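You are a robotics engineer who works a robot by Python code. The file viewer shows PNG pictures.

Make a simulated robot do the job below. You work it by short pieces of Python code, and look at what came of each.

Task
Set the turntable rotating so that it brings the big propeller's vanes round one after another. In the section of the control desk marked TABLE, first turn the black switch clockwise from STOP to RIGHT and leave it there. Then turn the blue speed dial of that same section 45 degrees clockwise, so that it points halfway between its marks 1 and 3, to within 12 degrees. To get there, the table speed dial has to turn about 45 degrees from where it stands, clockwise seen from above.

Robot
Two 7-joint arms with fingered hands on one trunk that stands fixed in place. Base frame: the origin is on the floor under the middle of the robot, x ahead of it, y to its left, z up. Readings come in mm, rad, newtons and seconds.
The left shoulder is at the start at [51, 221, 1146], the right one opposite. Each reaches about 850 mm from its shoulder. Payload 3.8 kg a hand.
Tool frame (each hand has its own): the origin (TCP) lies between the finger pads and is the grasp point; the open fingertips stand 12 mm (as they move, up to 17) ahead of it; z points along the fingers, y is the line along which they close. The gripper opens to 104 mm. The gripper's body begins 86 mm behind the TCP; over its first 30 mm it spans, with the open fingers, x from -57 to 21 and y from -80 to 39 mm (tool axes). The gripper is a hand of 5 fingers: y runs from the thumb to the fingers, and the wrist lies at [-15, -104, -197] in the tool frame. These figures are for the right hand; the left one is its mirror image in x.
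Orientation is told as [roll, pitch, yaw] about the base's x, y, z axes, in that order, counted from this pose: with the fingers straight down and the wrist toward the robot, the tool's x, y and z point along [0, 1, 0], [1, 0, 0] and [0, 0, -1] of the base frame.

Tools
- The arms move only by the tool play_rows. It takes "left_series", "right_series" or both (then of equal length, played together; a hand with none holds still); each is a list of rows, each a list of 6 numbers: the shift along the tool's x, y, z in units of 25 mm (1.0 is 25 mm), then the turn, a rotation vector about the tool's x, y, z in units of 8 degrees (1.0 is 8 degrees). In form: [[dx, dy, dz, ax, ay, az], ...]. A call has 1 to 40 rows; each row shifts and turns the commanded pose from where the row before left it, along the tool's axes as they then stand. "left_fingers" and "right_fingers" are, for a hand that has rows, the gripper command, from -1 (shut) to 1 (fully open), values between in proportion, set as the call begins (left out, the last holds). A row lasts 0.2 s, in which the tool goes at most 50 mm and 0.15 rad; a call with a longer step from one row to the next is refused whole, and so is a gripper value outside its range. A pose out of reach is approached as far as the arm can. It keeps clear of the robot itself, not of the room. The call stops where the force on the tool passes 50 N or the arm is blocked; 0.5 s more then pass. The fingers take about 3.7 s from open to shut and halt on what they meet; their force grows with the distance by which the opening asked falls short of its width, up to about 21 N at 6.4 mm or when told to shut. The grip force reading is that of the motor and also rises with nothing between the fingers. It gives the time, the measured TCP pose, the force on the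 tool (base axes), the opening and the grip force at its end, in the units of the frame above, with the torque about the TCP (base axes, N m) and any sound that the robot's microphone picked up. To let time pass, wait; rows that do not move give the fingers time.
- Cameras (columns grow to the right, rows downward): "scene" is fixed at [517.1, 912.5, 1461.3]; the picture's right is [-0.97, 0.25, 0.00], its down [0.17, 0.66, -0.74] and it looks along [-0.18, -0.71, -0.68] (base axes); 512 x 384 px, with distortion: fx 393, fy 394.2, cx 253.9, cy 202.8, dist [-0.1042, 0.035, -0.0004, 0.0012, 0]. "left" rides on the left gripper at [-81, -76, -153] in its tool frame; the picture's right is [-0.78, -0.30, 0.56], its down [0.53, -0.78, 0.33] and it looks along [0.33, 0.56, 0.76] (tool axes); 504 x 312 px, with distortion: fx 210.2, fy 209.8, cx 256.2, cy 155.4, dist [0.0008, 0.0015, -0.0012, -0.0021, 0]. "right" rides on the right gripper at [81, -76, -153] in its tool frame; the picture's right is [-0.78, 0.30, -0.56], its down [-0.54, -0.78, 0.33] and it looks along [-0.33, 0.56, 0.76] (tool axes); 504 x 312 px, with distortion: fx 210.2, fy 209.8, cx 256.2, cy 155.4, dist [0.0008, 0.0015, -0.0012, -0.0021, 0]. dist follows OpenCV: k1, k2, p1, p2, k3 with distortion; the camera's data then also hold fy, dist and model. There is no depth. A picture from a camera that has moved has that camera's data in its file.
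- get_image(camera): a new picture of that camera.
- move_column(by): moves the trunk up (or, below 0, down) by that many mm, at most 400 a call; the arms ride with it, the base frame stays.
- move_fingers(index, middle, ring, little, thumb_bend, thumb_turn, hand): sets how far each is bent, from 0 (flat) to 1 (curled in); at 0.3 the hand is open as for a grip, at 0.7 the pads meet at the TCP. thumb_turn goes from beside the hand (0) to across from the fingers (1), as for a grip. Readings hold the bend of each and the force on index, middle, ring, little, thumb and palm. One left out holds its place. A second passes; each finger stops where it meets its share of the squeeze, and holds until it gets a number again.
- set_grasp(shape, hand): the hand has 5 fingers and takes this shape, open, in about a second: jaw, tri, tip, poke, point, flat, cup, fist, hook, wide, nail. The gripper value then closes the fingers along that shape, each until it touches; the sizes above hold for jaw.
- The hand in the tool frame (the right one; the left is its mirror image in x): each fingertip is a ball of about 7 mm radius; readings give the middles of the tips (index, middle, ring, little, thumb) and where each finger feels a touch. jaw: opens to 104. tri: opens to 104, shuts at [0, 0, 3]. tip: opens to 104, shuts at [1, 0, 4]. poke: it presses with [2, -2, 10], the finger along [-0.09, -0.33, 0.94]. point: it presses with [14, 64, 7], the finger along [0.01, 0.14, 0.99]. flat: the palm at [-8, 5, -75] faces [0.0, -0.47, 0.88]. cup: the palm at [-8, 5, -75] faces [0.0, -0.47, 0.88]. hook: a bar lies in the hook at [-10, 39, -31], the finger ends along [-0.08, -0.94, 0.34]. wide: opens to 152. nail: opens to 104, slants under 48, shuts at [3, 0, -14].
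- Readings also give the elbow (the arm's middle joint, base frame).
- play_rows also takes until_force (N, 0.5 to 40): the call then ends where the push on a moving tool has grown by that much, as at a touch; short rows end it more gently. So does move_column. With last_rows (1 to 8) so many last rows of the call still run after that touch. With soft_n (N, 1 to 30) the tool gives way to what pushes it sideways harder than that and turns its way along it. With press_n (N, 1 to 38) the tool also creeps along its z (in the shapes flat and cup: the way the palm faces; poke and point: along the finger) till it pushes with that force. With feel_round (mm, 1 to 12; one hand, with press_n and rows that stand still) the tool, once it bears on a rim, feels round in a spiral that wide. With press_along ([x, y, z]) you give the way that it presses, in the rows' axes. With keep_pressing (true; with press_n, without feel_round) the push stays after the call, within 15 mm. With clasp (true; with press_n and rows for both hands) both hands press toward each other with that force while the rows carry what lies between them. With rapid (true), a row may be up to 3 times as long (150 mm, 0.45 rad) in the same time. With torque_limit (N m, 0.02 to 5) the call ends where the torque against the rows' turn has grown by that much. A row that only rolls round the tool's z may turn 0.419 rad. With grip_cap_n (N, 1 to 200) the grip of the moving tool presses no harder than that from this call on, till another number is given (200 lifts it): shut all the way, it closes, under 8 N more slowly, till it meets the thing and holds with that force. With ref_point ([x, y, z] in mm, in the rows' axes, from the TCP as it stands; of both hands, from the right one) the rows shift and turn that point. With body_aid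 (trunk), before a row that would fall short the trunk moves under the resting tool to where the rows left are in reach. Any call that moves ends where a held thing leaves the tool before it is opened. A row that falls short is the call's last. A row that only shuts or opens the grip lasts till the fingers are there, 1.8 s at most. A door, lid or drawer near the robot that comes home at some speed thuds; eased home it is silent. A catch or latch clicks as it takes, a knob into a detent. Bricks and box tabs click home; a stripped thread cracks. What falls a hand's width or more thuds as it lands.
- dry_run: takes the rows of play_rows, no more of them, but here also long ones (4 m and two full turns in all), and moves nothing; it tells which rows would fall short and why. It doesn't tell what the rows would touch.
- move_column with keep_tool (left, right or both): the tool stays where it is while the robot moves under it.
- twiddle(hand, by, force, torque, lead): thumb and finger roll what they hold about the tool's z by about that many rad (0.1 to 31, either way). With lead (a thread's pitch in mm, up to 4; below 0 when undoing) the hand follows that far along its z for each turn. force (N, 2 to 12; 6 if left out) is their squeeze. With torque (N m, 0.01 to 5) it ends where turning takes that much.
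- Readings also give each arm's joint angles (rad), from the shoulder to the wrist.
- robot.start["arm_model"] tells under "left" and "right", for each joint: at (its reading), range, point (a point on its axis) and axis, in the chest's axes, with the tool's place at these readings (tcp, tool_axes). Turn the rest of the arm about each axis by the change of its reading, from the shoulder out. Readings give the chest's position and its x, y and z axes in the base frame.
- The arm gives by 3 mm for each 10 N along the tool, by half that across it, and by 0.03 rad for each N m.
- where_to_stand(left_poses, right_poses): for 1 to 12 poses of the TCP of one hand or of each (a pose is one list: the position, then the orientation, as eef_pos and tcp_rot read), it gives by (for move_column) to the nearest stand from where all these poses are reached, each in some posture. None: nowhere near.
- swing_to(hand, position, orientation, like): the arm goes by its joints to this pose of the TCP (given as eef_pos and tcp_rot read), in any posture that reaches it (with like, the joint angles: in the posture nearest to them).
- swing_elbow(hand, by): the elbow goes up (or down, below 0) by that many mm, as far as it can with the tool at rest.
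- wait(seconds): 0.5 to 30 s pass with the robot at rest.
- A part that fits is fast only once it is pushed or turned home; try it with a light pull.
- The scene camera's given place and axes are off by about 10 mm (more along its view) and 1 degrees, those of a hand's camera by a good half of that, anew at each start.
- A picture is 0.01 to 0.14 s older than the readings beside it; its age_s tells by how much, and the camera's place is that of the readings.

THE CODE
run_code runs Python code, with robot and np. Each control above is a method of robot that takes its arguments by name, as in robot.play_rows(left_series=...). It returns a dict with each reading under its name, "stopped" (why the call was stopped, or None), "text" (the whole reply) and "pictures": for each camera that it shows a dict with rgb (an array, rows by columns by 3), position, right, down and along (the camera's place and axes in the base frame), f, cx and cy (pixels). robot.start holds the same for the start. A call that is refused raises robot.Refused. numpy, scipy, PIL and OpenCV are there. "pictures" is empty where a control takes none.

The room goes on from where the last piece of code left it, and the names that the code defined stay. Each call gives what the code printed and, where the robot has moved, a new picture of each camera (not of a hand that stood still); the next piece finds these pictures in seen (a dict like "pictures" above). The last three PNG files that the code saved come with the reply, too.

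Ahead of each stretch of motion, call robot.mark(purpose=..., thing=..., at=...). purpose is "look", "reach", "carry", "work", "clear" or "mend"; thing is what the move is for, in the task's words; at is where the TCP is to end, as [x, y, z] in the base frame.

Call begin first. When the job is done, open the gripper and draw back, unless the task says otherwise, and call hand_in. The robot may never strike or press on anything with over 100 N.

Request:
begin()

```text
The code runs in /workdir/runs/start0.
time: 0.0
left_eef_pos: [330.2, 495.1, 1098.3]
left_tcp_rot: [-0.001, 0.0, -0.001]
left_force: [-0.8, 0.6, 0.1]
left_ft_torque: [0.01, 0.0, -0.02]
left_gripper_width: 103.6
left_gripper_force: 0.0
left_shape: jaw
left_bend: [0.3, 0.3, 0.3, 0.3, 0.3, 0.97]
left_finger forces: [0.0, 0.1, 0.0, 0.0, 0.1, 0.0]
left_fingertips: [[-6.2, 57.7, 2.8], [10.6, 58.7, 4.1], [28.5, 60.8, -0.1], [42.4, 57.1, -19.2], [-0.2, -58.6, 1.3]]
left_joint angles: [-0.105, 1.068, 1.157, 2.063, 1.384, -1.887, 0.026]
left_elbow: [34.6, 488.0, 1032.9]
right_eef_pos: [423.6, 77.7, 1101.3]
right_tcp_rot: [-0.001, 0.0, 0.0]
right_force: [-0.1, 0.3, -0.5]
right_ft_torque: [0.01, -0.02, 0.0]
right_gripper_width: 103.6
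right_gripper_force: 0.0
right_shape: jaw
right_bend: [0.3, 0.3, 0.3, 0.3, 0.3, 0.97]
right_finger forces: [0.0, 0.0, 0.0, 0.1, 0.1, 0.0]
right_fingertips: [[5.7, 57.7, 2.7], [-11.3, 59.1, 4.5], [-28.4, 59.8, 0.0], [-43.4, 57.4, -18.8], [-0.5, -58.9, 3.0]]
right_joint angles: [1.962, 0.227, -1.335, 1.861, -1.909, 1.806, -1.595]
right_elbow: [327.8, -259.3, 1223.7]
trunk travel left (down, up): [-224.0, 232.0]
chest position: [10.8, -0.3, 1151.3]
chest axes: [[0.9899, 0.0004, -0.142], [-0.0004, 1.0, -0.0001], [0.142, 0.0002, 0.9899]]
at 0 s; pictures: scene, right, left
```

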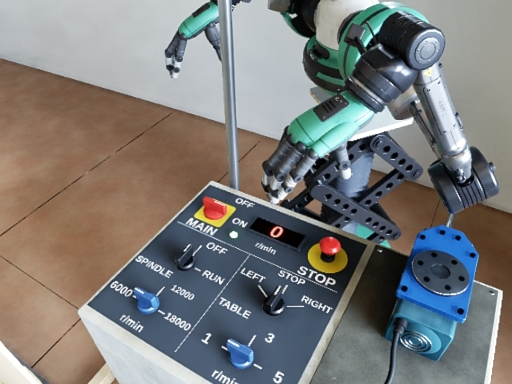

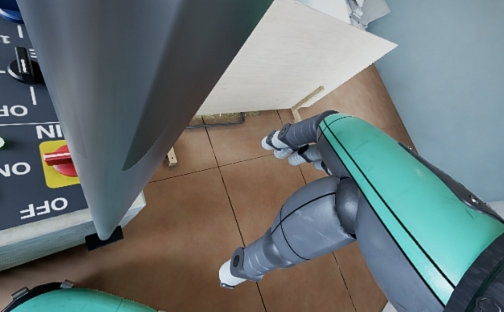

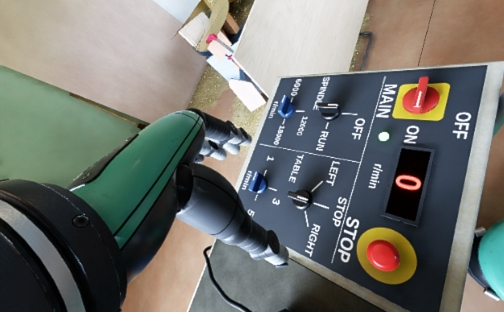

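```python
from PIL import Image
import cv2
S=robot.start
print(S.keys())
for k,p in S['pictures'].items():
    print(k,{a:(b if a!='rgb' else b.shape) for a,b in p.items()})
    Image.fromarray(p['rgb']).resize((p['rgb'].shape[1]*3,p['rgb'].shape[0]*3),Image.LANCZOS).save(f'{k}0.png')
print(S['arm_model'])
```

```text
dict_keys(['stopped', 'text', 'time', 'left_eef_pos', 'left_tcp_rot', 'left_force', 'left_ft_torque', 'left_gripper_width', 'left_gripper_force', 'left_shape', 'left_bend', 'left_finger forces', 'left_fingertips', 'left_joint angles', 'left_elbow', 'right_eef_pos', 'right_tcp_rot', 'right_force', 'right_ft_torque', 'right_gripper_width', 'right_gripper_force', 'right_shape', 'right_bend', 'right_finger forces', 'right_fingertips', 'right_joint angles', 'right_elbow', 'trunk travel left (down, up)', 'chest position', 'chest axes', 'pictures', 'arm_model'])
scene {'position': array([ 517.1,  912.5, 1461.3]), 'right': array([-0.9688,  0.2478,  0.    ]), 'down': array([ 0.1676,  0.6553, -0.7365]), 'along': array([-0.1825, -0.7135, -0.6764]), 'f': 393.0, 'cx': 253.9, 'cy': 202.8, 'fy': 394.2, 'dist': array([-0.1042,  0.035 , -0.0004,  0.0012,  0.    ]), 'model': 'radial', 'age_s': 0.095, 'rgb': (384, 512, 3)}
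right {'position': array([ 347.3,  157.5, 1256.2]), 'right': array([ 0.2963, -0.7771,  0.5553]), 'down': array([-0.7777, -0.5337, -0.3321]), 'along': array([ 0.5545, -0.3335, -0.7624]), 'f': 210.2, 'cx': 256.2, 'cy': 155.4, 'fy': 209.8, 'dist': array([ 0.0008,  0.0015, -0.0012, -0.0021,  0.    ]), 'model': 'radial', 'age_s': 0.045, 'rgb': (312, 504, 3)}
left {'position': array([ 252.9,  414.3, 1251.2]), 'right': array([-0.2961, -0.7764, -0.5565]), 'down': array([-0.7777,  0.5341, -0.3315]), 'along': array([ 0.5546,  0.3346, -0.7619]), 'f': 210.2, 'cx': 256.2, 'cy': 155.4, 'fy': 209.8, 'dist': array([ 0.0008,  0.0015, -0.0012, -0.0021,  0.    ]), 'model': 'radial', 'age_s': 0.028, 'rgb': (312, 504, 3)}
{'left': {'at': [-0.1042, 1.06832, 1.15733, 2.06228, 1.38457, -1.88705, 0.02635], 'range': [[-1.15192, 2.96706], [-0.40143, 2.56563], [-2.56563, 2.56563], [0.03491, 2.51327], [-2.86234, 2.86234], [-2.00713, 2.00713], [-3.00197, 3.00197]], 'point': [[39.7, 151.9, 0.3], [39.7, 220.9, 0.3], [35.4, 297.7, -41.7], [39.4, 489.9, -117.2], [92.0, 516.3, -25.4], [192.3, 510.7, 173.8], [231.3, 510.7, 135.0]], 'axis': [[0.0, -1.0, -0.0001], [0.9946, 0.0, -0.1038], [0.05, -0.8765, 0.4788], [0.8742, -0.1934, -0.4454], [-0.4494, 0.025, -0.893], [-0.0188, -0.9997, -0.0186], [-0.7091, 0.0003, 0.7051]], 'slides': [False, False, False, False, False, False, False], 'tcp': [323.6, 495.7, -6.6], 'tool_axes': [[0.0003, 1.0, -0.0001], [0.9899, -0.0002, 0.142], [0.142, -0.0002, -0.9899]]}, 'right': {'at': [1.96158, 0.22724, -1.33465, 1.8607, -1.91009, 1.80572, -1.59488], 'range': [[-1.15192, 2.96706], [-0.40143, 2.56563], [-2.56563, 2.56563], [0.03491, 2.51327], [-2.86234, 2.86234], [-2.00713, 2.00713], [-3.00197, 3.00197]], 'point': [[39.7, -152.2, 0.2], [39.7, -221.3, 0.2], [118.7, -241.0, 32.7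], [306.1, -259.0, 117.5], [317.0, -155.4, 149.6], [283.8, 61.4, 190.0], [322.8, 61.5, 151.2]], 'axis': [[0.0, -1.0, -0.0001], [0.3811, 0.0001, -0.9245], [0.9008, -0.2253, 0.3713], [-0.4193, -0.2281, 0.8787], [-0.149, 0.9721, 0.1813], [-0.7049, 0.0242, -0.7089], [0.7091, 0.0007, -0.7051]], 'slides': [False, False, False, False, False, False, False], 'tcp': [415.1, 76.6, 9.6], 'tool_axes': [[-0.0004, 1.0, 0.0006], [0.9899, 0.0003, 0.1419], [0.1419, 0.0007, -0.9899]]}}
at 0 s; pictures: scene0.png, right0.png, left0.png
```

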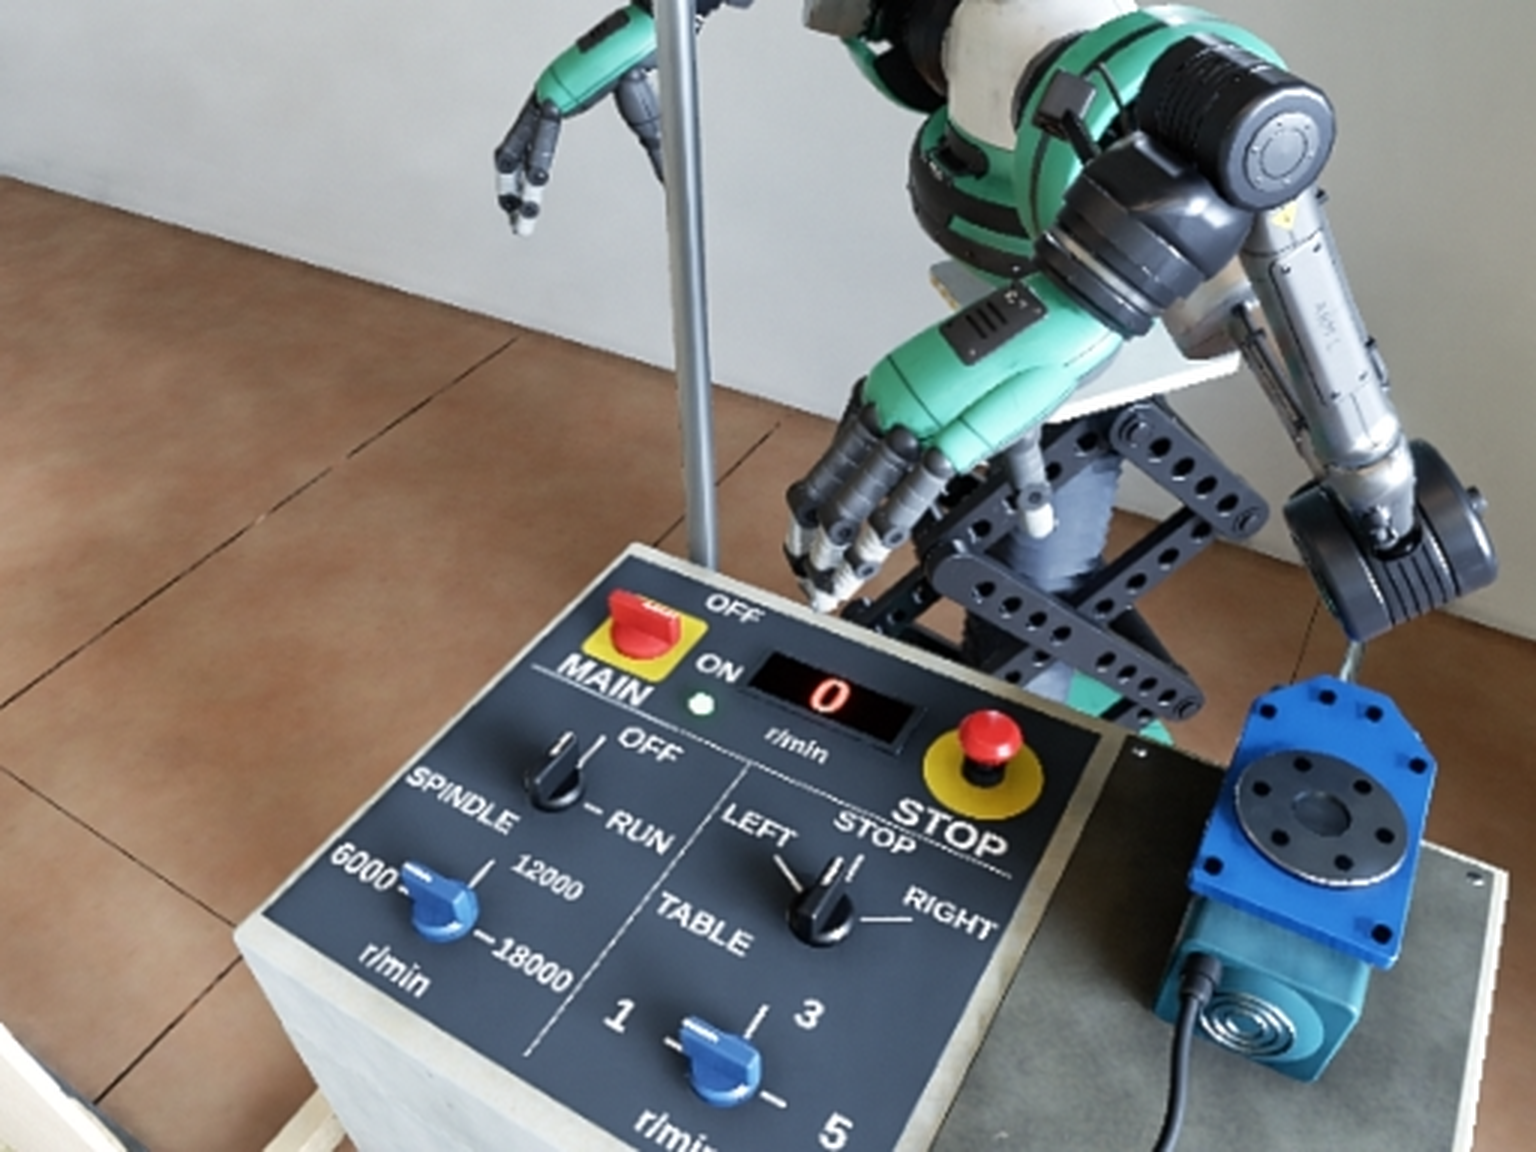

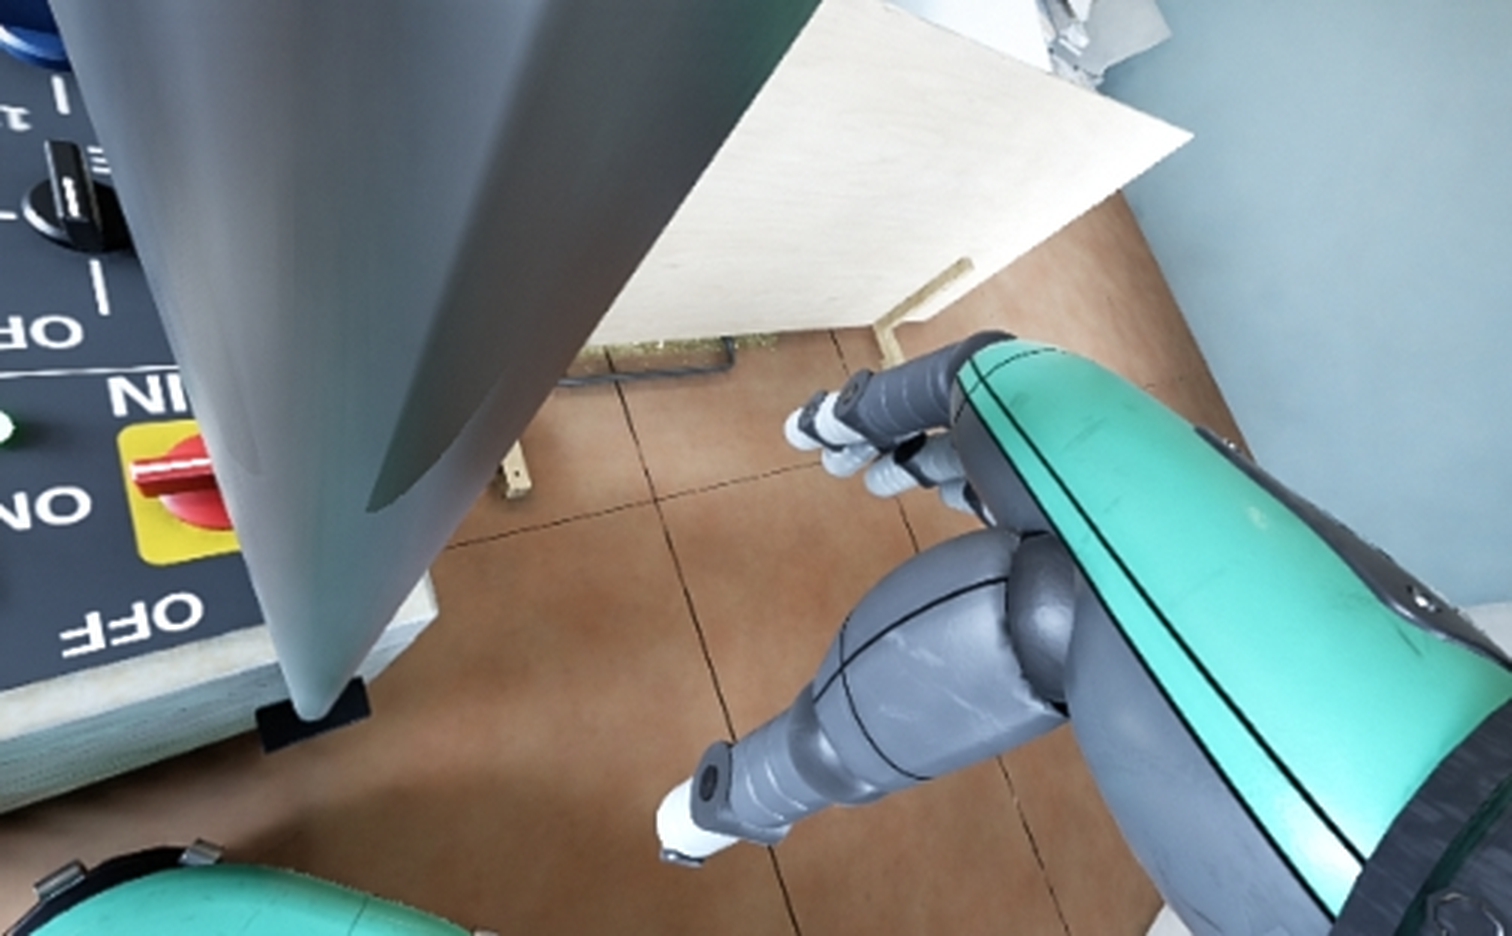

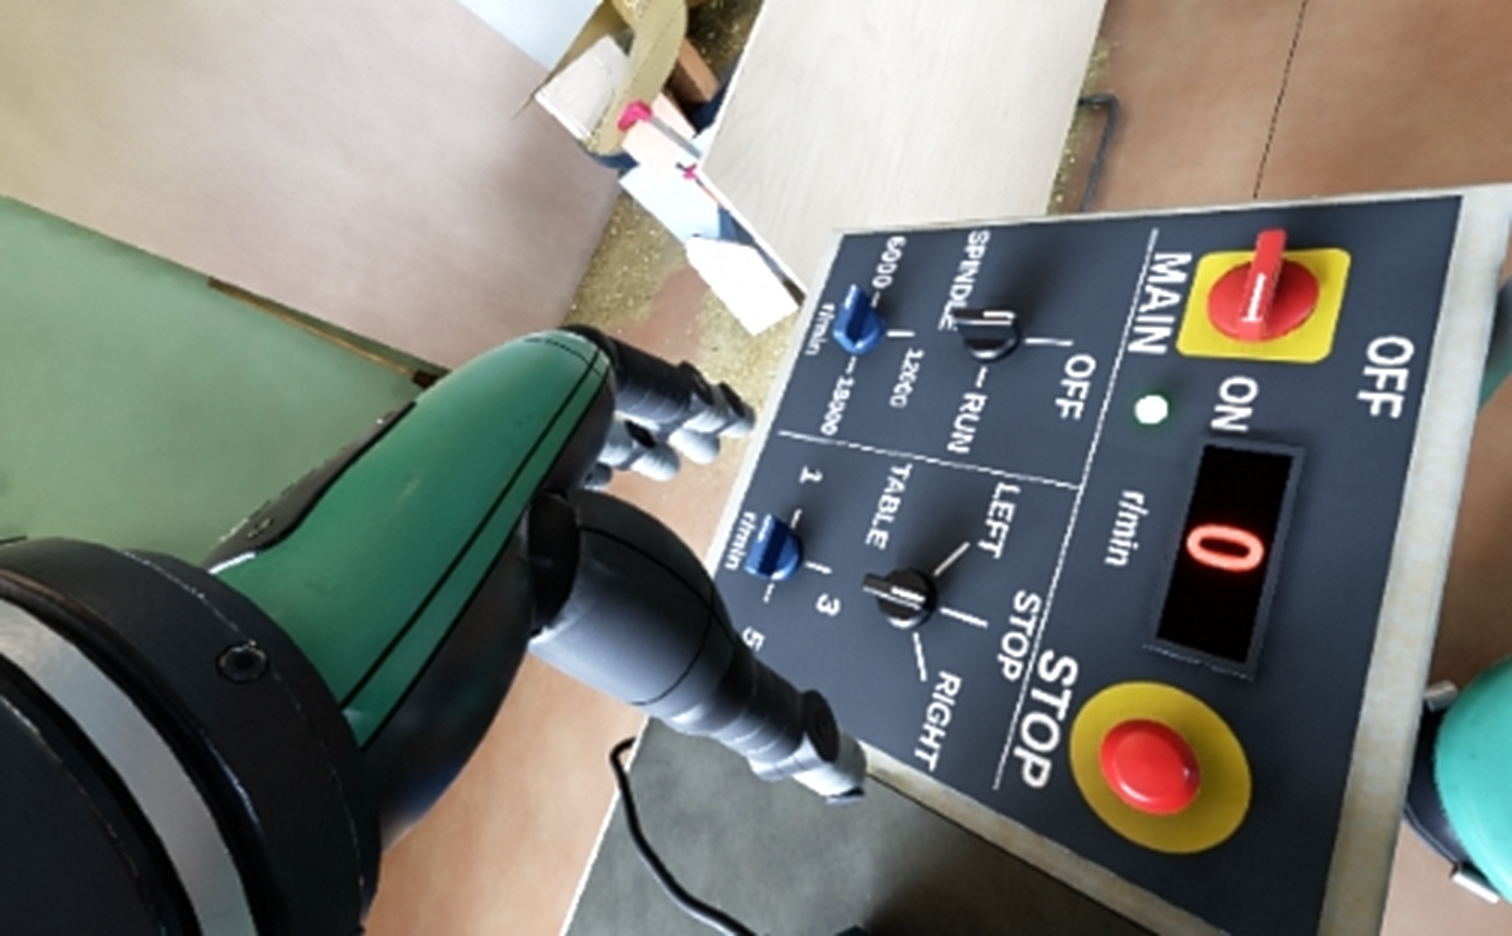

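```python
def K(p): return np.array([[p['f'],0,p['cx']],[0,p['fy'],p['cy']],[0,0,1]])
def Rm(p): return np.array([p['right'],p['down'],p['along']])
def ray(p,uv):
    n=cv2.undistortPoints(np.array([[uv]],float),K(p),p['dist'])[0,0]
    d=Rm(p).T@np.array([n[0],n[1],1]); return np.array(p['position'],float),d/np.linalg.norm(d)
def proj(p,X):
    X=np.atleast_2d(X).astype(float)
    c=(X-p['position'])@Rm(p).T
    return cv2.projectPoints(c,np.zeros(3),np.zeros(3),K(p),p['dist'])[0][:,0]
def tri(rays):
    A=np.zeros((3,3));b=np.zeros(3)
    for o,d in rays:
        M=np.eye(3)-np.outer(d,d);A+=M;b+=M@o
    X=np.linalg.solve(A,b)
    return X,[np.linalg.norm(np.cross(X-o,d)) for o,d in rays]
P0=S['pictures']
def u3(uv): return ((uv[0]+.5)/3-.5,(uv[1]+.5)/3-.5)
pts={'led':((702,703),(1151,409)),'divtop':((749,764),(1079,488)),'divend':((527,1054),(780,433)),
'hl':((533,667),(1155,230)),'hr':((1010,875),(996,787)),'ctl':((634,556),(1462,196)),'cbl':((261,914),(842,235)),
'RIGHT':((911,919),(923,680)),'STOP':((857,856),(985,624)),'LEFT':((776,856),(968,544)),'t3':((764,1006),(829,571)),'t5':((785,1106),(766,600)),
'zero':((829,696),(1225,547)),'off':((603,737),(1071,343))}
for k,(a,b) in pts.items():
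    X,e=tri([ray(P0['scene'],u3(a)),ray(P0['left'],u3(b))]);print(k,X.round(1),np.round(e,1))
def crop(p,box,s,name):
    im=Image.fromarray(p['rgb']).crop(box);im.resize((im.width*s,im.height*s),Image.BICUBIC).save(name)
crop(P0['scene'],(195,265,345,384),9,'a.png')
crop(P0['left'],(230,145,360,250),10,'b.png')
```

```text
led [419.3 345.9 846.9] [2.9 2.9]
divtop [399.8 404.5 841.8] [3.2 3.2]
divend [572.1 576.4 839.2] [4.5 4.5]
hl [531.9 271.5 838.3] [2.3 2.3]
hr [266.4 534.8 843.5] [5.7 5.7]
ctl [437.4 168.2 842.5] [2.5 2.5]
cbl [724.1 444.5 836.9] [3.2 3.2]
RIGHT [336.5 548.6 843.4] [5.4 5.4]
STOP [352.1 495.9 842.1] [3.5 3.5]
LEFT [402.4 481.5 841.4] [4.4 4.4]
t3 [436.3 581.2 841.6] [4.8 4.8]
t5 [441.4 640.8 840.9] [6.2 6.2]
zero [330.6 362.6 847.5] [3.2 3.2]
off [491.9 355.  840.6] [2.4 2.4]
at 0 s; pictures: a.png, b.png
```

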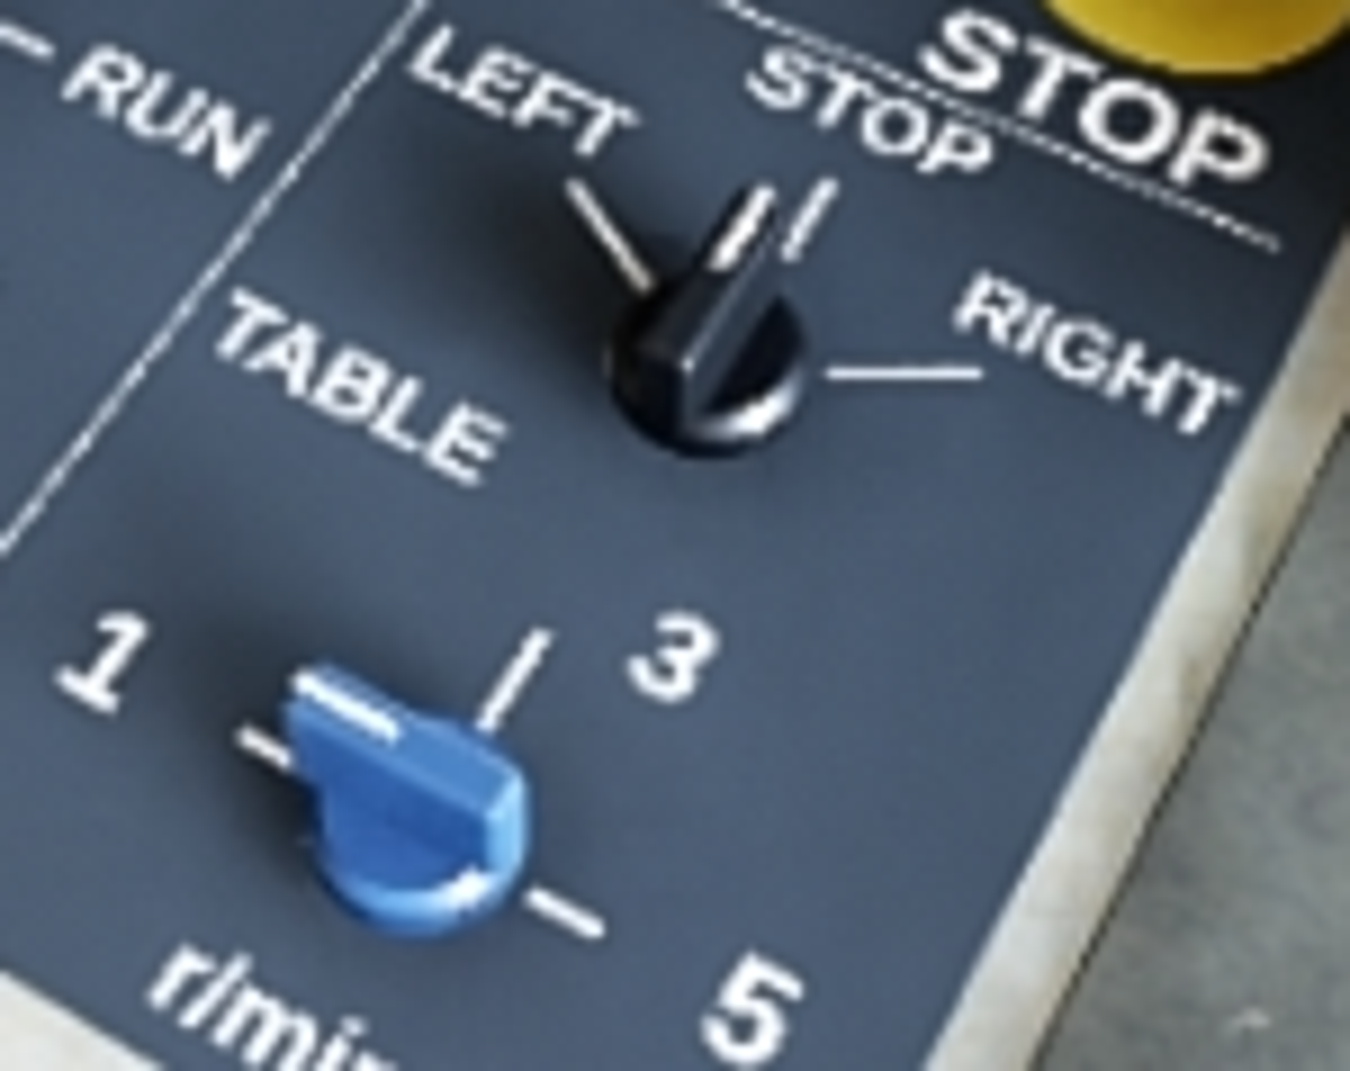

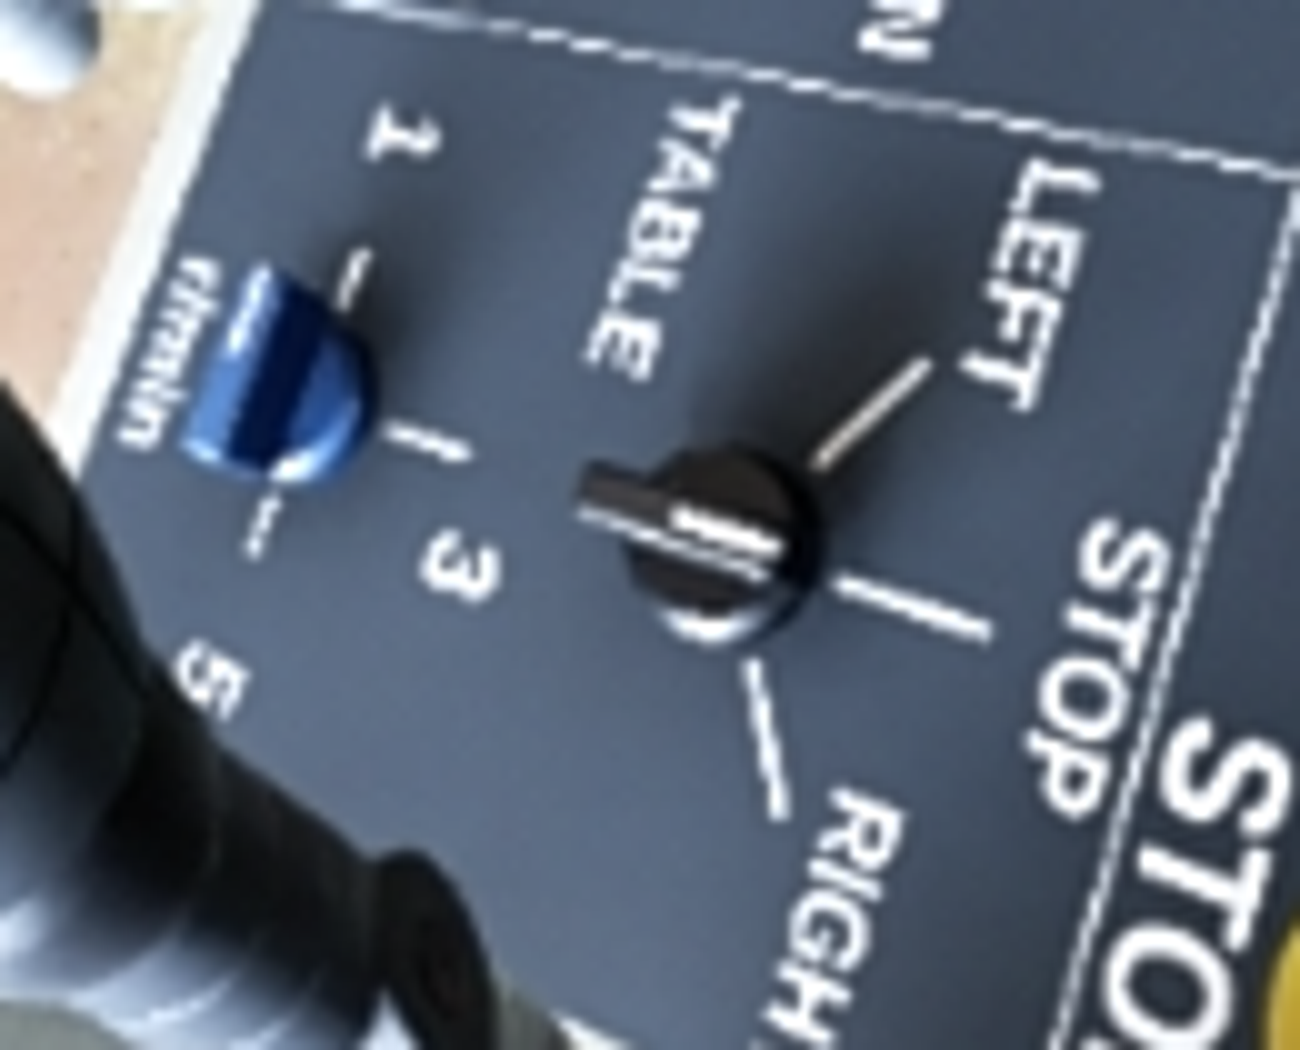

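```python
def topview(p,z,x0,x1,y0,y1,s=4):
    xs=np.arange(x0,x1,1/s);ys=np.arange(y1,y0,-1/s)
    X,Y=np.meshgrid(xs,ys)
    uv=proj(p,np.c_[X.ravel(),Y.ravel(),np.full(X.size,z)]).reshape(*X.shape,2).astype(np.float32)
    im=cv2.remap(p['rgb'],uv[...,0],uv[...,1],cv2.INTER_CUBIC)
    return im
def onz(p,uv,z):
    o,d=ray(p,uv);return o+d*(z-o[2])/d[2]
A=topview(P0['scene'],841,300,550,450,700);B=topview(P0['left'],841,300,550,450,700)
Image.fromarray(np.hstack([A,B])).save('a.png')
sa=lambda u,v:(195+(u+.5)/9-.5,265+(v+.5)/9-.5)
lb=lambda u,v:(230+(u+.5)/10-.5,145+(v+.5)/10-.5)
f={'Lo':((570,181),(928,360)),'Li':((649,288),(817,465)),'So':((831,181),(992,635)),'Si':((790,258),(836,582)),'Ro':((981,374),(781,820)),'Ri':((828,374),(751,660)),
'1o':((240,735),(364,250)),'3o':((545,632),(469,455)),'3i':((485,728),(387,430)),'5i':((528,895),(273,495)),'5o':((603,932),(252,555)),
'bw_tip':((766,188),(782,547)),'bw_in':((722,267),(673,517)),'dw_tip':((297,680),(264,268)),'dw_in':((397,732),(236,342)),
'b_backR':((688,362),(578,510)),'b_backL':((645,345),(590,462)),'d_back':((505,793),(205,452))}
for k,(a,b) in f.items():
    X,e=tri([ray(P0['scene'],sa(*a)),ray(P0['left'],lb(*b))]);print(k,X.round(1),np.round(e,1),onz(P0['scene'],sa(*a),841).round(1),onz(P0['left'],lb(*b),841).round(1))
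```

```text
Lo [403.  481.  841.9] [4.4 4.4] [399.5 483.4 841. ] [407.3 478.9 841. ]
Li [394.7 510.8 842. ] [5. 5.] [390.5 513.4 841. ] [399.4 508.6 841. ]
So [349.9 495.4 842.3] [4.5 4.5] [345.8 497.2 841. ] [354.2 493.4 841. ]
Si [367.9 516.4 851.4] [6.4 6.4] [360.1 513.6 841. ] [376.7 515.8 841. ]
Ro [336.  548.5 842.6] [5.4 5.4] [330.9 550.3 841. ] [341.1 546.3 841. ]
Ri [365.8 540.4 842.7] [5.3 5.3] [360.9 542.4 841. ] [370.9 538.4 841. ]
1o [495.8 586.4 840.1] [5.2 5.2] [491.8 590.4 841. ] [500.2 583.7 841. ]
3o [435.3 580.6 841.3] [5.3 5.3] [431.  583.8 841. ] [440.2 578.3 841. ]
3i [451.1 597.2 841.3] [5.2 5.2] [446.9 600.2 841. ] [456.  594.9 841. ]
5i [451.8 630.9 841.2] [5.6 5.6] [447.2 634.  841. ] [457.  628.5 841. ]
5o [440.8 641.1 841.7] [5.9 5.9] [435.8 644.2 841. ] [446.4 638.8 841. ]
bw_tip [372.4 515.8 875.6] [4.8 4.8] [359.7 495.5 841. ] [388.  522.6 841. ]
bw_in [386.8 532.2 876.9] [5.1 5.1] [374.4 512.2 841. ] [404.6 540.9 841. ]
dw_tip [485.2 596.5 874.9] [5.2 5.2] [479.1 582.  841. ] [511.5 610.5 841. ]
dw_in [471.3 610.  875.1] [6.6 6.6] [463.1 597.  841. ] [497.9 624.6 841. ]
b_backR [398.6 550.1 874.5] [4.9 4.9] [387.7 532.5 841. ] [416.2 559.6 841. ]
b_backL [405.7 544.  874.4] [5.2 5.2] [395.  526.5 841. ] [424.4 552.8 841. ]
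d_back [454.1 626.5 873.5] [4.9 4.9] [446.4 613.8 841. ] [476.4 642.4 841. ]
at 0 s; pictures: a.png
```

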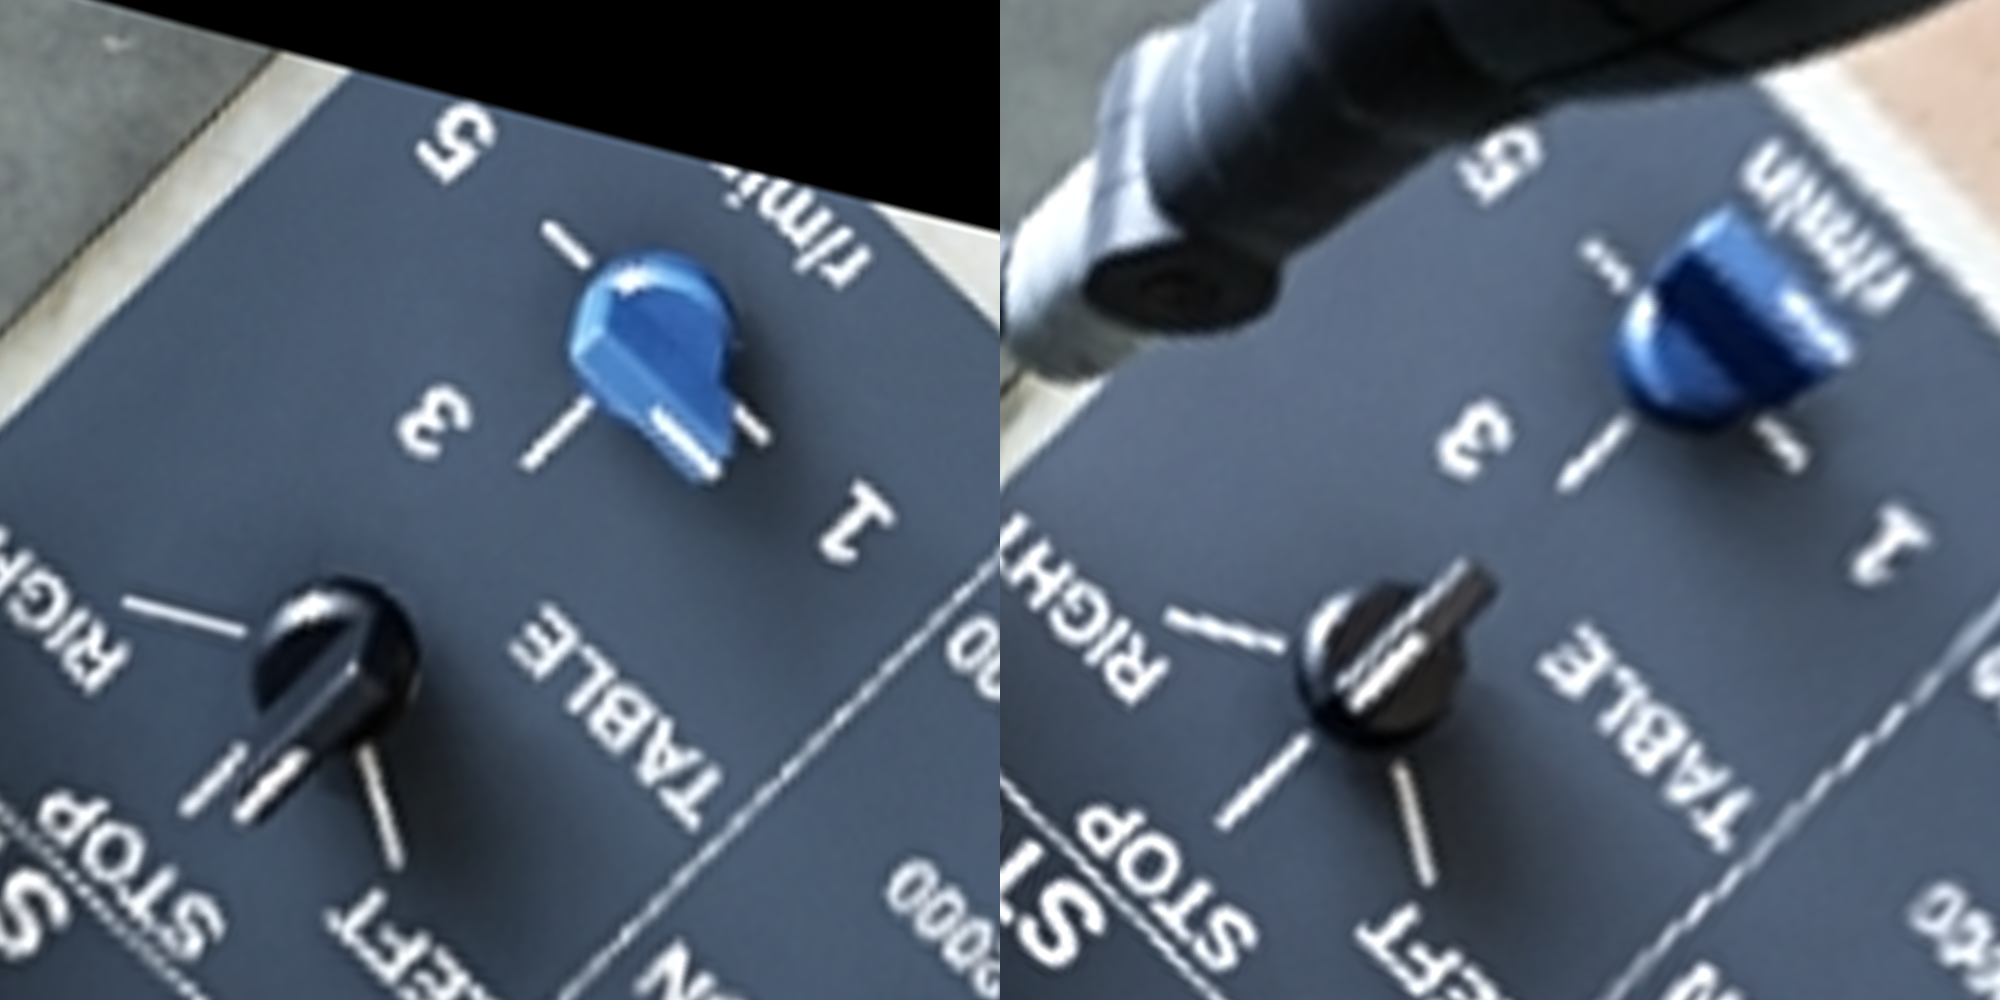

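```python
from scipy.spatial.transform import Rotation as Rot, Slerp
R0=np.array([[0,1,0],[1,0,0],[0,0,-1.]]).T
def Rof(rpy): return Rot.from_euler('xyz',rpy).as_matrix()@R0
def Ryaw(d): return Rof([0,0,np.radians(d)])
def rows_from(poses):
    out=[]
    for (p,R),(q,Q) in zip(poses[:-1],poses[1:]):
        out.append(list(R.T@(np.array(q)-np.array(p))/25)+list(np.degrees(Rot.from_matrix(R.T@Q).as_rotvec())/8))
    return out
p0=np.array(S['left_eef_pos']);Rs=Rof(S['left_tcp_rot'])
B=np.array([390,534,865.]);D=np.array([470,613,865.]);up=np.array([0,0,60.])
for y0 in (135,-45,45):
    poses=[(p0,Rs),((p0+B+up)/2,Ryaw(y0/2)),(B+up,Ryaw(y0)),(B,Ryaw(y0)),(B,Ryaw(y0-35)),(B,Ryaw(y0-70)),(B+up,Ryaw(y0-60)),(D+up,Ryaw(45)),(D,Ryaw(45)),(D,Ryaw(-10))]
    r=robot.dry_run(left_series=rows_from(poses));print(y0,r['text']); print([k for k in r])
```

```text
135 every row is in reach
left fingertips at the last pose, as now bent (base frame): [[527.0, 598.0, 863.0], [530.0, 615.0, 862.0], [534.0, 631.0, 866.0], [534.0, 646.0, 885.0], [412.0, 624.0, 864.0]]
['stopped', 'text', 'every row is in reach', 'left fingertips at the last pose, as now bent (base frame)', 'pictures']
-45 every row is in reach
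left fingertips at the last pose, as now bent (base frame): [[527.0, 598.0, 863.0], [530.0, 615.0, 862.0], [534.0, 631.0, 866.0], [534.0, 647.0, 885.0], [412.0, 624.0, 864.0]]
['stopped', 'text', 'every row is in reach', 'left fingertips at the last pose, as now bent (base frame)', 'pictures']
45 every row is in reach
left fingertips at the last pose, as now bent (base frame): [[527.0, 598.0, 863.0], [531.0, 615.0, 862.0], [534.0, 631.0, 866.0], [534.0, 647.0, 885.0], [412.0, 624.0, 864.0]]
['stopped', 'text', 'every row is in reach', 'left fingertips at the last pose, as now bent (base frame)', 'pictures']
at 0 s; pictures: scene
```

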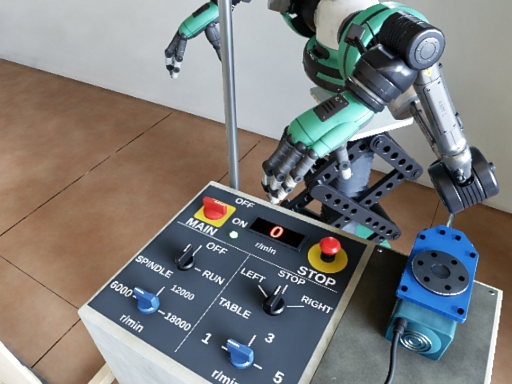

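```python
M=S['arm_model']['left']
def fk(q,r=S):
    C=np.array(r['chest axes']).T;c=np.array(r['chest position'])
    R=np.eye(3);t=np.zeros(3);P=[];Ax=[]
    for i in range(7):
        a=np.array(M['axis'][i]);p=np.array(M['point'][i])
        P.append(C@(R@p+t)+c);Ax.append(C@R@a)
        Q=Rot.from_rotvec(a/np.linalg.norm(a)*(q[i]-M['at'][i])).as_matrix()
        t=t+R@(p-Q@p);R=R@Q
    return C@(R@np.array(M['tcp'])+t)+c,C@R@np.array(M['tool_axes']).T,np.array(P),np.array(Ax)
lim=np.array(M['range'])
def ik(q,p,R):
    q=np.array(q,float)
    for _ in range(60):
        x,Q,P,Ax=fk(q)
        e=np.r_[(p-x)/300,Rot.from_matrix(R@Q.T).as_rotvec()]
        if np.linalg.norm(e)<1e-4:break
        J=np.vstack([np.cross(Ax,x-P).T/300,Ax.T])
        q=np.clip(q+J.T@np.linalg.solve(J@J.T+1e-4*np.eye(6),e),lim[:,0],lim[:,1])
    return q
print(fk(M['at'])[0],fk(M['at'])[2].round())
for y0 in (135,-45):
    way=[(p0,0),(B+up,y0),(B,y0),(B,y0-70),(B+up,y0-60),(D+up,45),(D,45),(D,-10)]
    q=M['at'];print('---',y0)
    for (a,ya),(b,yb) in zip(way[:-1],way[1:]):
        for s in np.linspace(0,1,20): q=ik(q,a+(b-a)*s,Ryaw(ya+(yb-ya)*s))
        x,Q,P,_=fk(q);print(yb,q.round(2),'elb',P[3].round(),'wr',P[5].round(),np.linalg.norm(x-b).round(1))
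print('estop',tri([ray(P0['scene'],u3((992,733))),ray(P0['left'],u3((1147,767)))]))
for z in (840,880,920,960):print(z,onz(P0['scene'],u3((1320,815)),z).round(),onz(P0['scene'],u3((1312,1080)),z).round(),onz(P0['scene'],u3((704,568)),z).round())
```

```text
[ 329.99616  495.52812 1098.76589] [[  50.  152. 1146.]
 [  50.  221. 1146.]
 [  40.  297. 1105.]
 [  33.  490. 1030.]
 [  98.  516. 1113.]
 [ 226.  511. 1296.]
 [ 259.  511. 1252.]]
--- 135
135 [-0.61  1.87  0.52  1.65  1.44 -1.86  2.59] elb [ 137.  495. 1202.] wr [ 453.  450. 1122.] 0.0
135 [-0.76  1.92  0.5   1.62  1.46 -1.7   2.64] elb [ 154.  491. 1195.] wr [ 453.  450. 1062.] 0.0
65 [-0.59  1.2   0.65  2.06  0.64 -1.48  1.41] elb [   7.  499. 1063.] wr [ 332.  446. 1062.] 0.0
75 [-0.51  1.28  0.71  2.07  0.74 -1.71  1.52] elb [  29.  506. 1081.] wr [ 349.  437. 1122.] 0.0
45 [-0.47  1.45  0.64  1.62  1.   -1.14  0.86] elb [  58.  513. 1117.] wr [ 386.  550. 1122.] 0.0
45 [-0.54  1.49  0.51  1.59  0.97 -0.97  0.97] elb [  64.  513. 1122.] wr [ 386.  550. 1062.] 0.0
-10 [-0.44  1.57  0.33  1.25  2.08 -0.8  -0.73] elb [  78.  513. 1138.] wr [ 370.  646. 1062.] 0.0
--- -45
-45 [-0.07  1.05  0.69  1.55  1.6  -1.64 -1.02] elb [  46.  484. 1016.] wr [ 327.  618. 1122.] 0.0
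-45 [-0.09  0.98  0.62  1.52  1.55 -1.55 -1.11] elb [ 39. 473. 996.] wr [ 327.  618. 1062.] 0.0
-115 [ 0.85  1.2  -0.56  1.01  1.73 -2.01 -2.23] elb [ 147.  487. 1071.] wr [ 448.  622. 1062.] 0.3
-105 [ 0.88  1.3  -0.52  1.09  1.87 -2.01 -2.  ] elb [ 131.  498. 1094.] wr [ 431.  631. 1122.] 0.0
45 [-0.4   2.57 -0.58  1.62  2.52 -0.14  0.56] elb [ 193.  393. 1336.] wr [ 383.  552. 1119.] 5.1
45 [-0.59  2.56 -0.55  1.59  2.47 -0.01  0.68] elb [ 226.  394. 1305.] wr [ 386.  550. 1062.] 0.0
-10 [ 0.1   1.57 -0.22  1.25  2.09 -0.79 -0.73] elb [  79.  513. 1139.] wr [ 370.  646. 1062.] 0.0
estop (array([249.85122393, 452.80480036, 882.93798577]), [np.float64(4.975341300776118), np.float64(4.9753413007761225)])
840 [ 39. 546. 840.] [149. 708. 840.] [383. 197. 840.]
880 [ 70. 569. 880.] [173. 721. 880.] [392. 243. 880.]
920 [101. 593. 920.] [196. 734. 920.] [401. 290. 920.]
960 [131. 617. 960.] [220. 747. 960.] [409. 336. 960.]
at 0 s; pictures: none, as the robot has not moved
```

```python
cmd=[p0.copy(),Rs.copy()]
def ease(n,a=0.25):
    t=(np.arange(n)+.5)/n;v=np.minimum(1,np.minimum(t,1-t)/a);return np.r_[0,np.cumsum(v)/v.sum()]
def show(r):
    for k in ['stopped','time','left_eef_pos','left_tcp_rot','left_force','left_ft_torque','left_gripper_width','left_gripper_force','left_bend','left_finger forces','left_fingertips','left_joint angles','left_elbow']:print(k,r.get(k))
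    for k in r:
        if k not in S and k!='text':print('+',k,r[k])
def go(p,R,n,**kw):
    global last
    s=ease(n);sl=Slerp([0,1],Rot.from_matrix([cmd[1],R]))
    poses=[(cmd[0]+(np.array(p)-cmd[0])*t,sl(min(t,1)).as_matrix()) for t in s]
    last=robot.play_rows(left_series=rows_from(poses),**kw)
    if last['stopped']: cmd[:]=[np.array(last['left_eef_pos']),Rof(last['left_tcp_rot'])]
    else: cmd[:]=[np.array(p,float),R]
    return last
robot.mark(purpose='reach',thing='black switch in the TABLE section',at=[390,534,866])
r=robot.set_grasp(shape='tri',hand='left');print(r['left_fingertips'])
r=go([390,534,915],Ryaw(135),22,left_fingers=-0.15);show(r);r1=r
```

```text
[[-8.6, 57.6, 3.8], [9.6, 59.0, 3.9], [25.3, -6.9, -51.8], [36.5, -8.0, -54.9], [-0.2, -58.6, 1.3]]
stopped None
time 5.6
left_eef_pos [391.4, 534.5, 914.1]
left_tcp_rot [0.002, -0.004, 2.357]
left_force [-0.4, 0.0, 0.6]
left_ft_torque [0.01, 0.01, 0.01]
left_gripper_width 44.2
left_gripper_force 0.0
left_bend [0.53, 0.53, 0.95, 0.96, 0.53, 1.0]
left_finger forces [0.0, 0.0, 0.0, 0.0, 0.0, 0.0]
left_fingertips [[-9.5, 29.0, 4.0], [9.2, 28.9, 3.3], [26.0, -7.1, -55.2], [37.4, -8.8, -61.0], [0.0, -30.2, 3.2]]
left_joint angles [-0.59, 1.902, 0.456, 1.648, 1.47, -1.815, 2.597]
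left_elbow [142.3, 492.5, 1209.8]
+ left joints allow a turn about the tool's z of [5.236, -0.698]
at 6 s; pictures: scene, left
```

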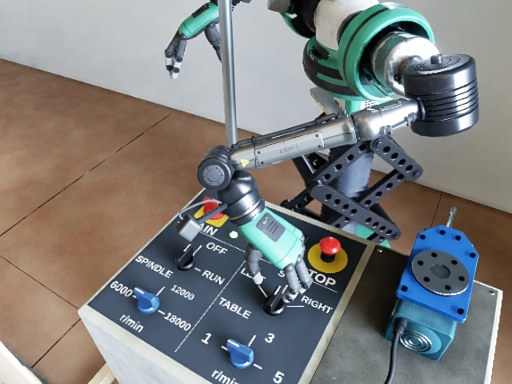

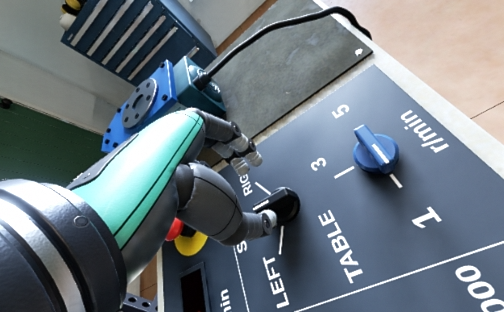

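```python
P1={k:dict(v) for k,v in seen.items()}
print({a:b for a,b in P1['left'].items() if a!='rgb'})
crop(P1['left'],(230,100,430,280),7,'a.png')
crop(P1['scene'],(225,240,335,330),11,'b.png')
A=topview(P1['left'],841,300,550,450,700);Bq=topview(P0['left'],841,300,550,450,700)
Image.fromarray(np.hstack([A,Bq])).save('c.png')
def tips(r): return np.array(r['left_eef_pos'])+np.array(r['left_fingertips'])@Rof(r['left_tcp_rot']).T
print(tips(r1).round(1));print((proj(P1['left'],tips(r1))-[230,100]+.5)*7);print((proj(P1['scene'],tips(r1))-[225,240]+.5)*11)
```

```text
{'position': array([ 502.9,  536.9, 1066.2]), 'right': array([ 0.7552,  0.3408, -0.5599]), 'down': array([ 0.1704, -0.9269, -0.3344]), 'along': array([-0.6329,  0.1571, -0.7581]), 'f': 210.2, 'cx': 256.2, 'cy': 155.4, 'fy': 209.8, 'dist': array([ 0.0008,  0.0015, -0.0012, -0.0021,  0.    ]), 'model': 'radial', 'age_s': 0.033}
[[377.6 561.7 910.2]
 [364.4 548.4 910.9]
 [378.3 511.  969.3]
 [371.5 501.7 975.1]
 [412.8 513.2 910.8]]
[[ 195.34212434  448.20086636]
 [  89.45637033  516.45684309]
 [-297.36132295  739.70763719]
 [-419.1310537   798.40857046]
 [ 279.77369103  893.53056557]]
[[643.35058708 610.41309258]
 [699.49637347 518.80282033]
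 [557.7560946  106.51596809]
 [585.1306749   26.77969665]
 [337.15610538 402.88593484]]
at 6 s; pictures: a.png, b.png, c.png
```

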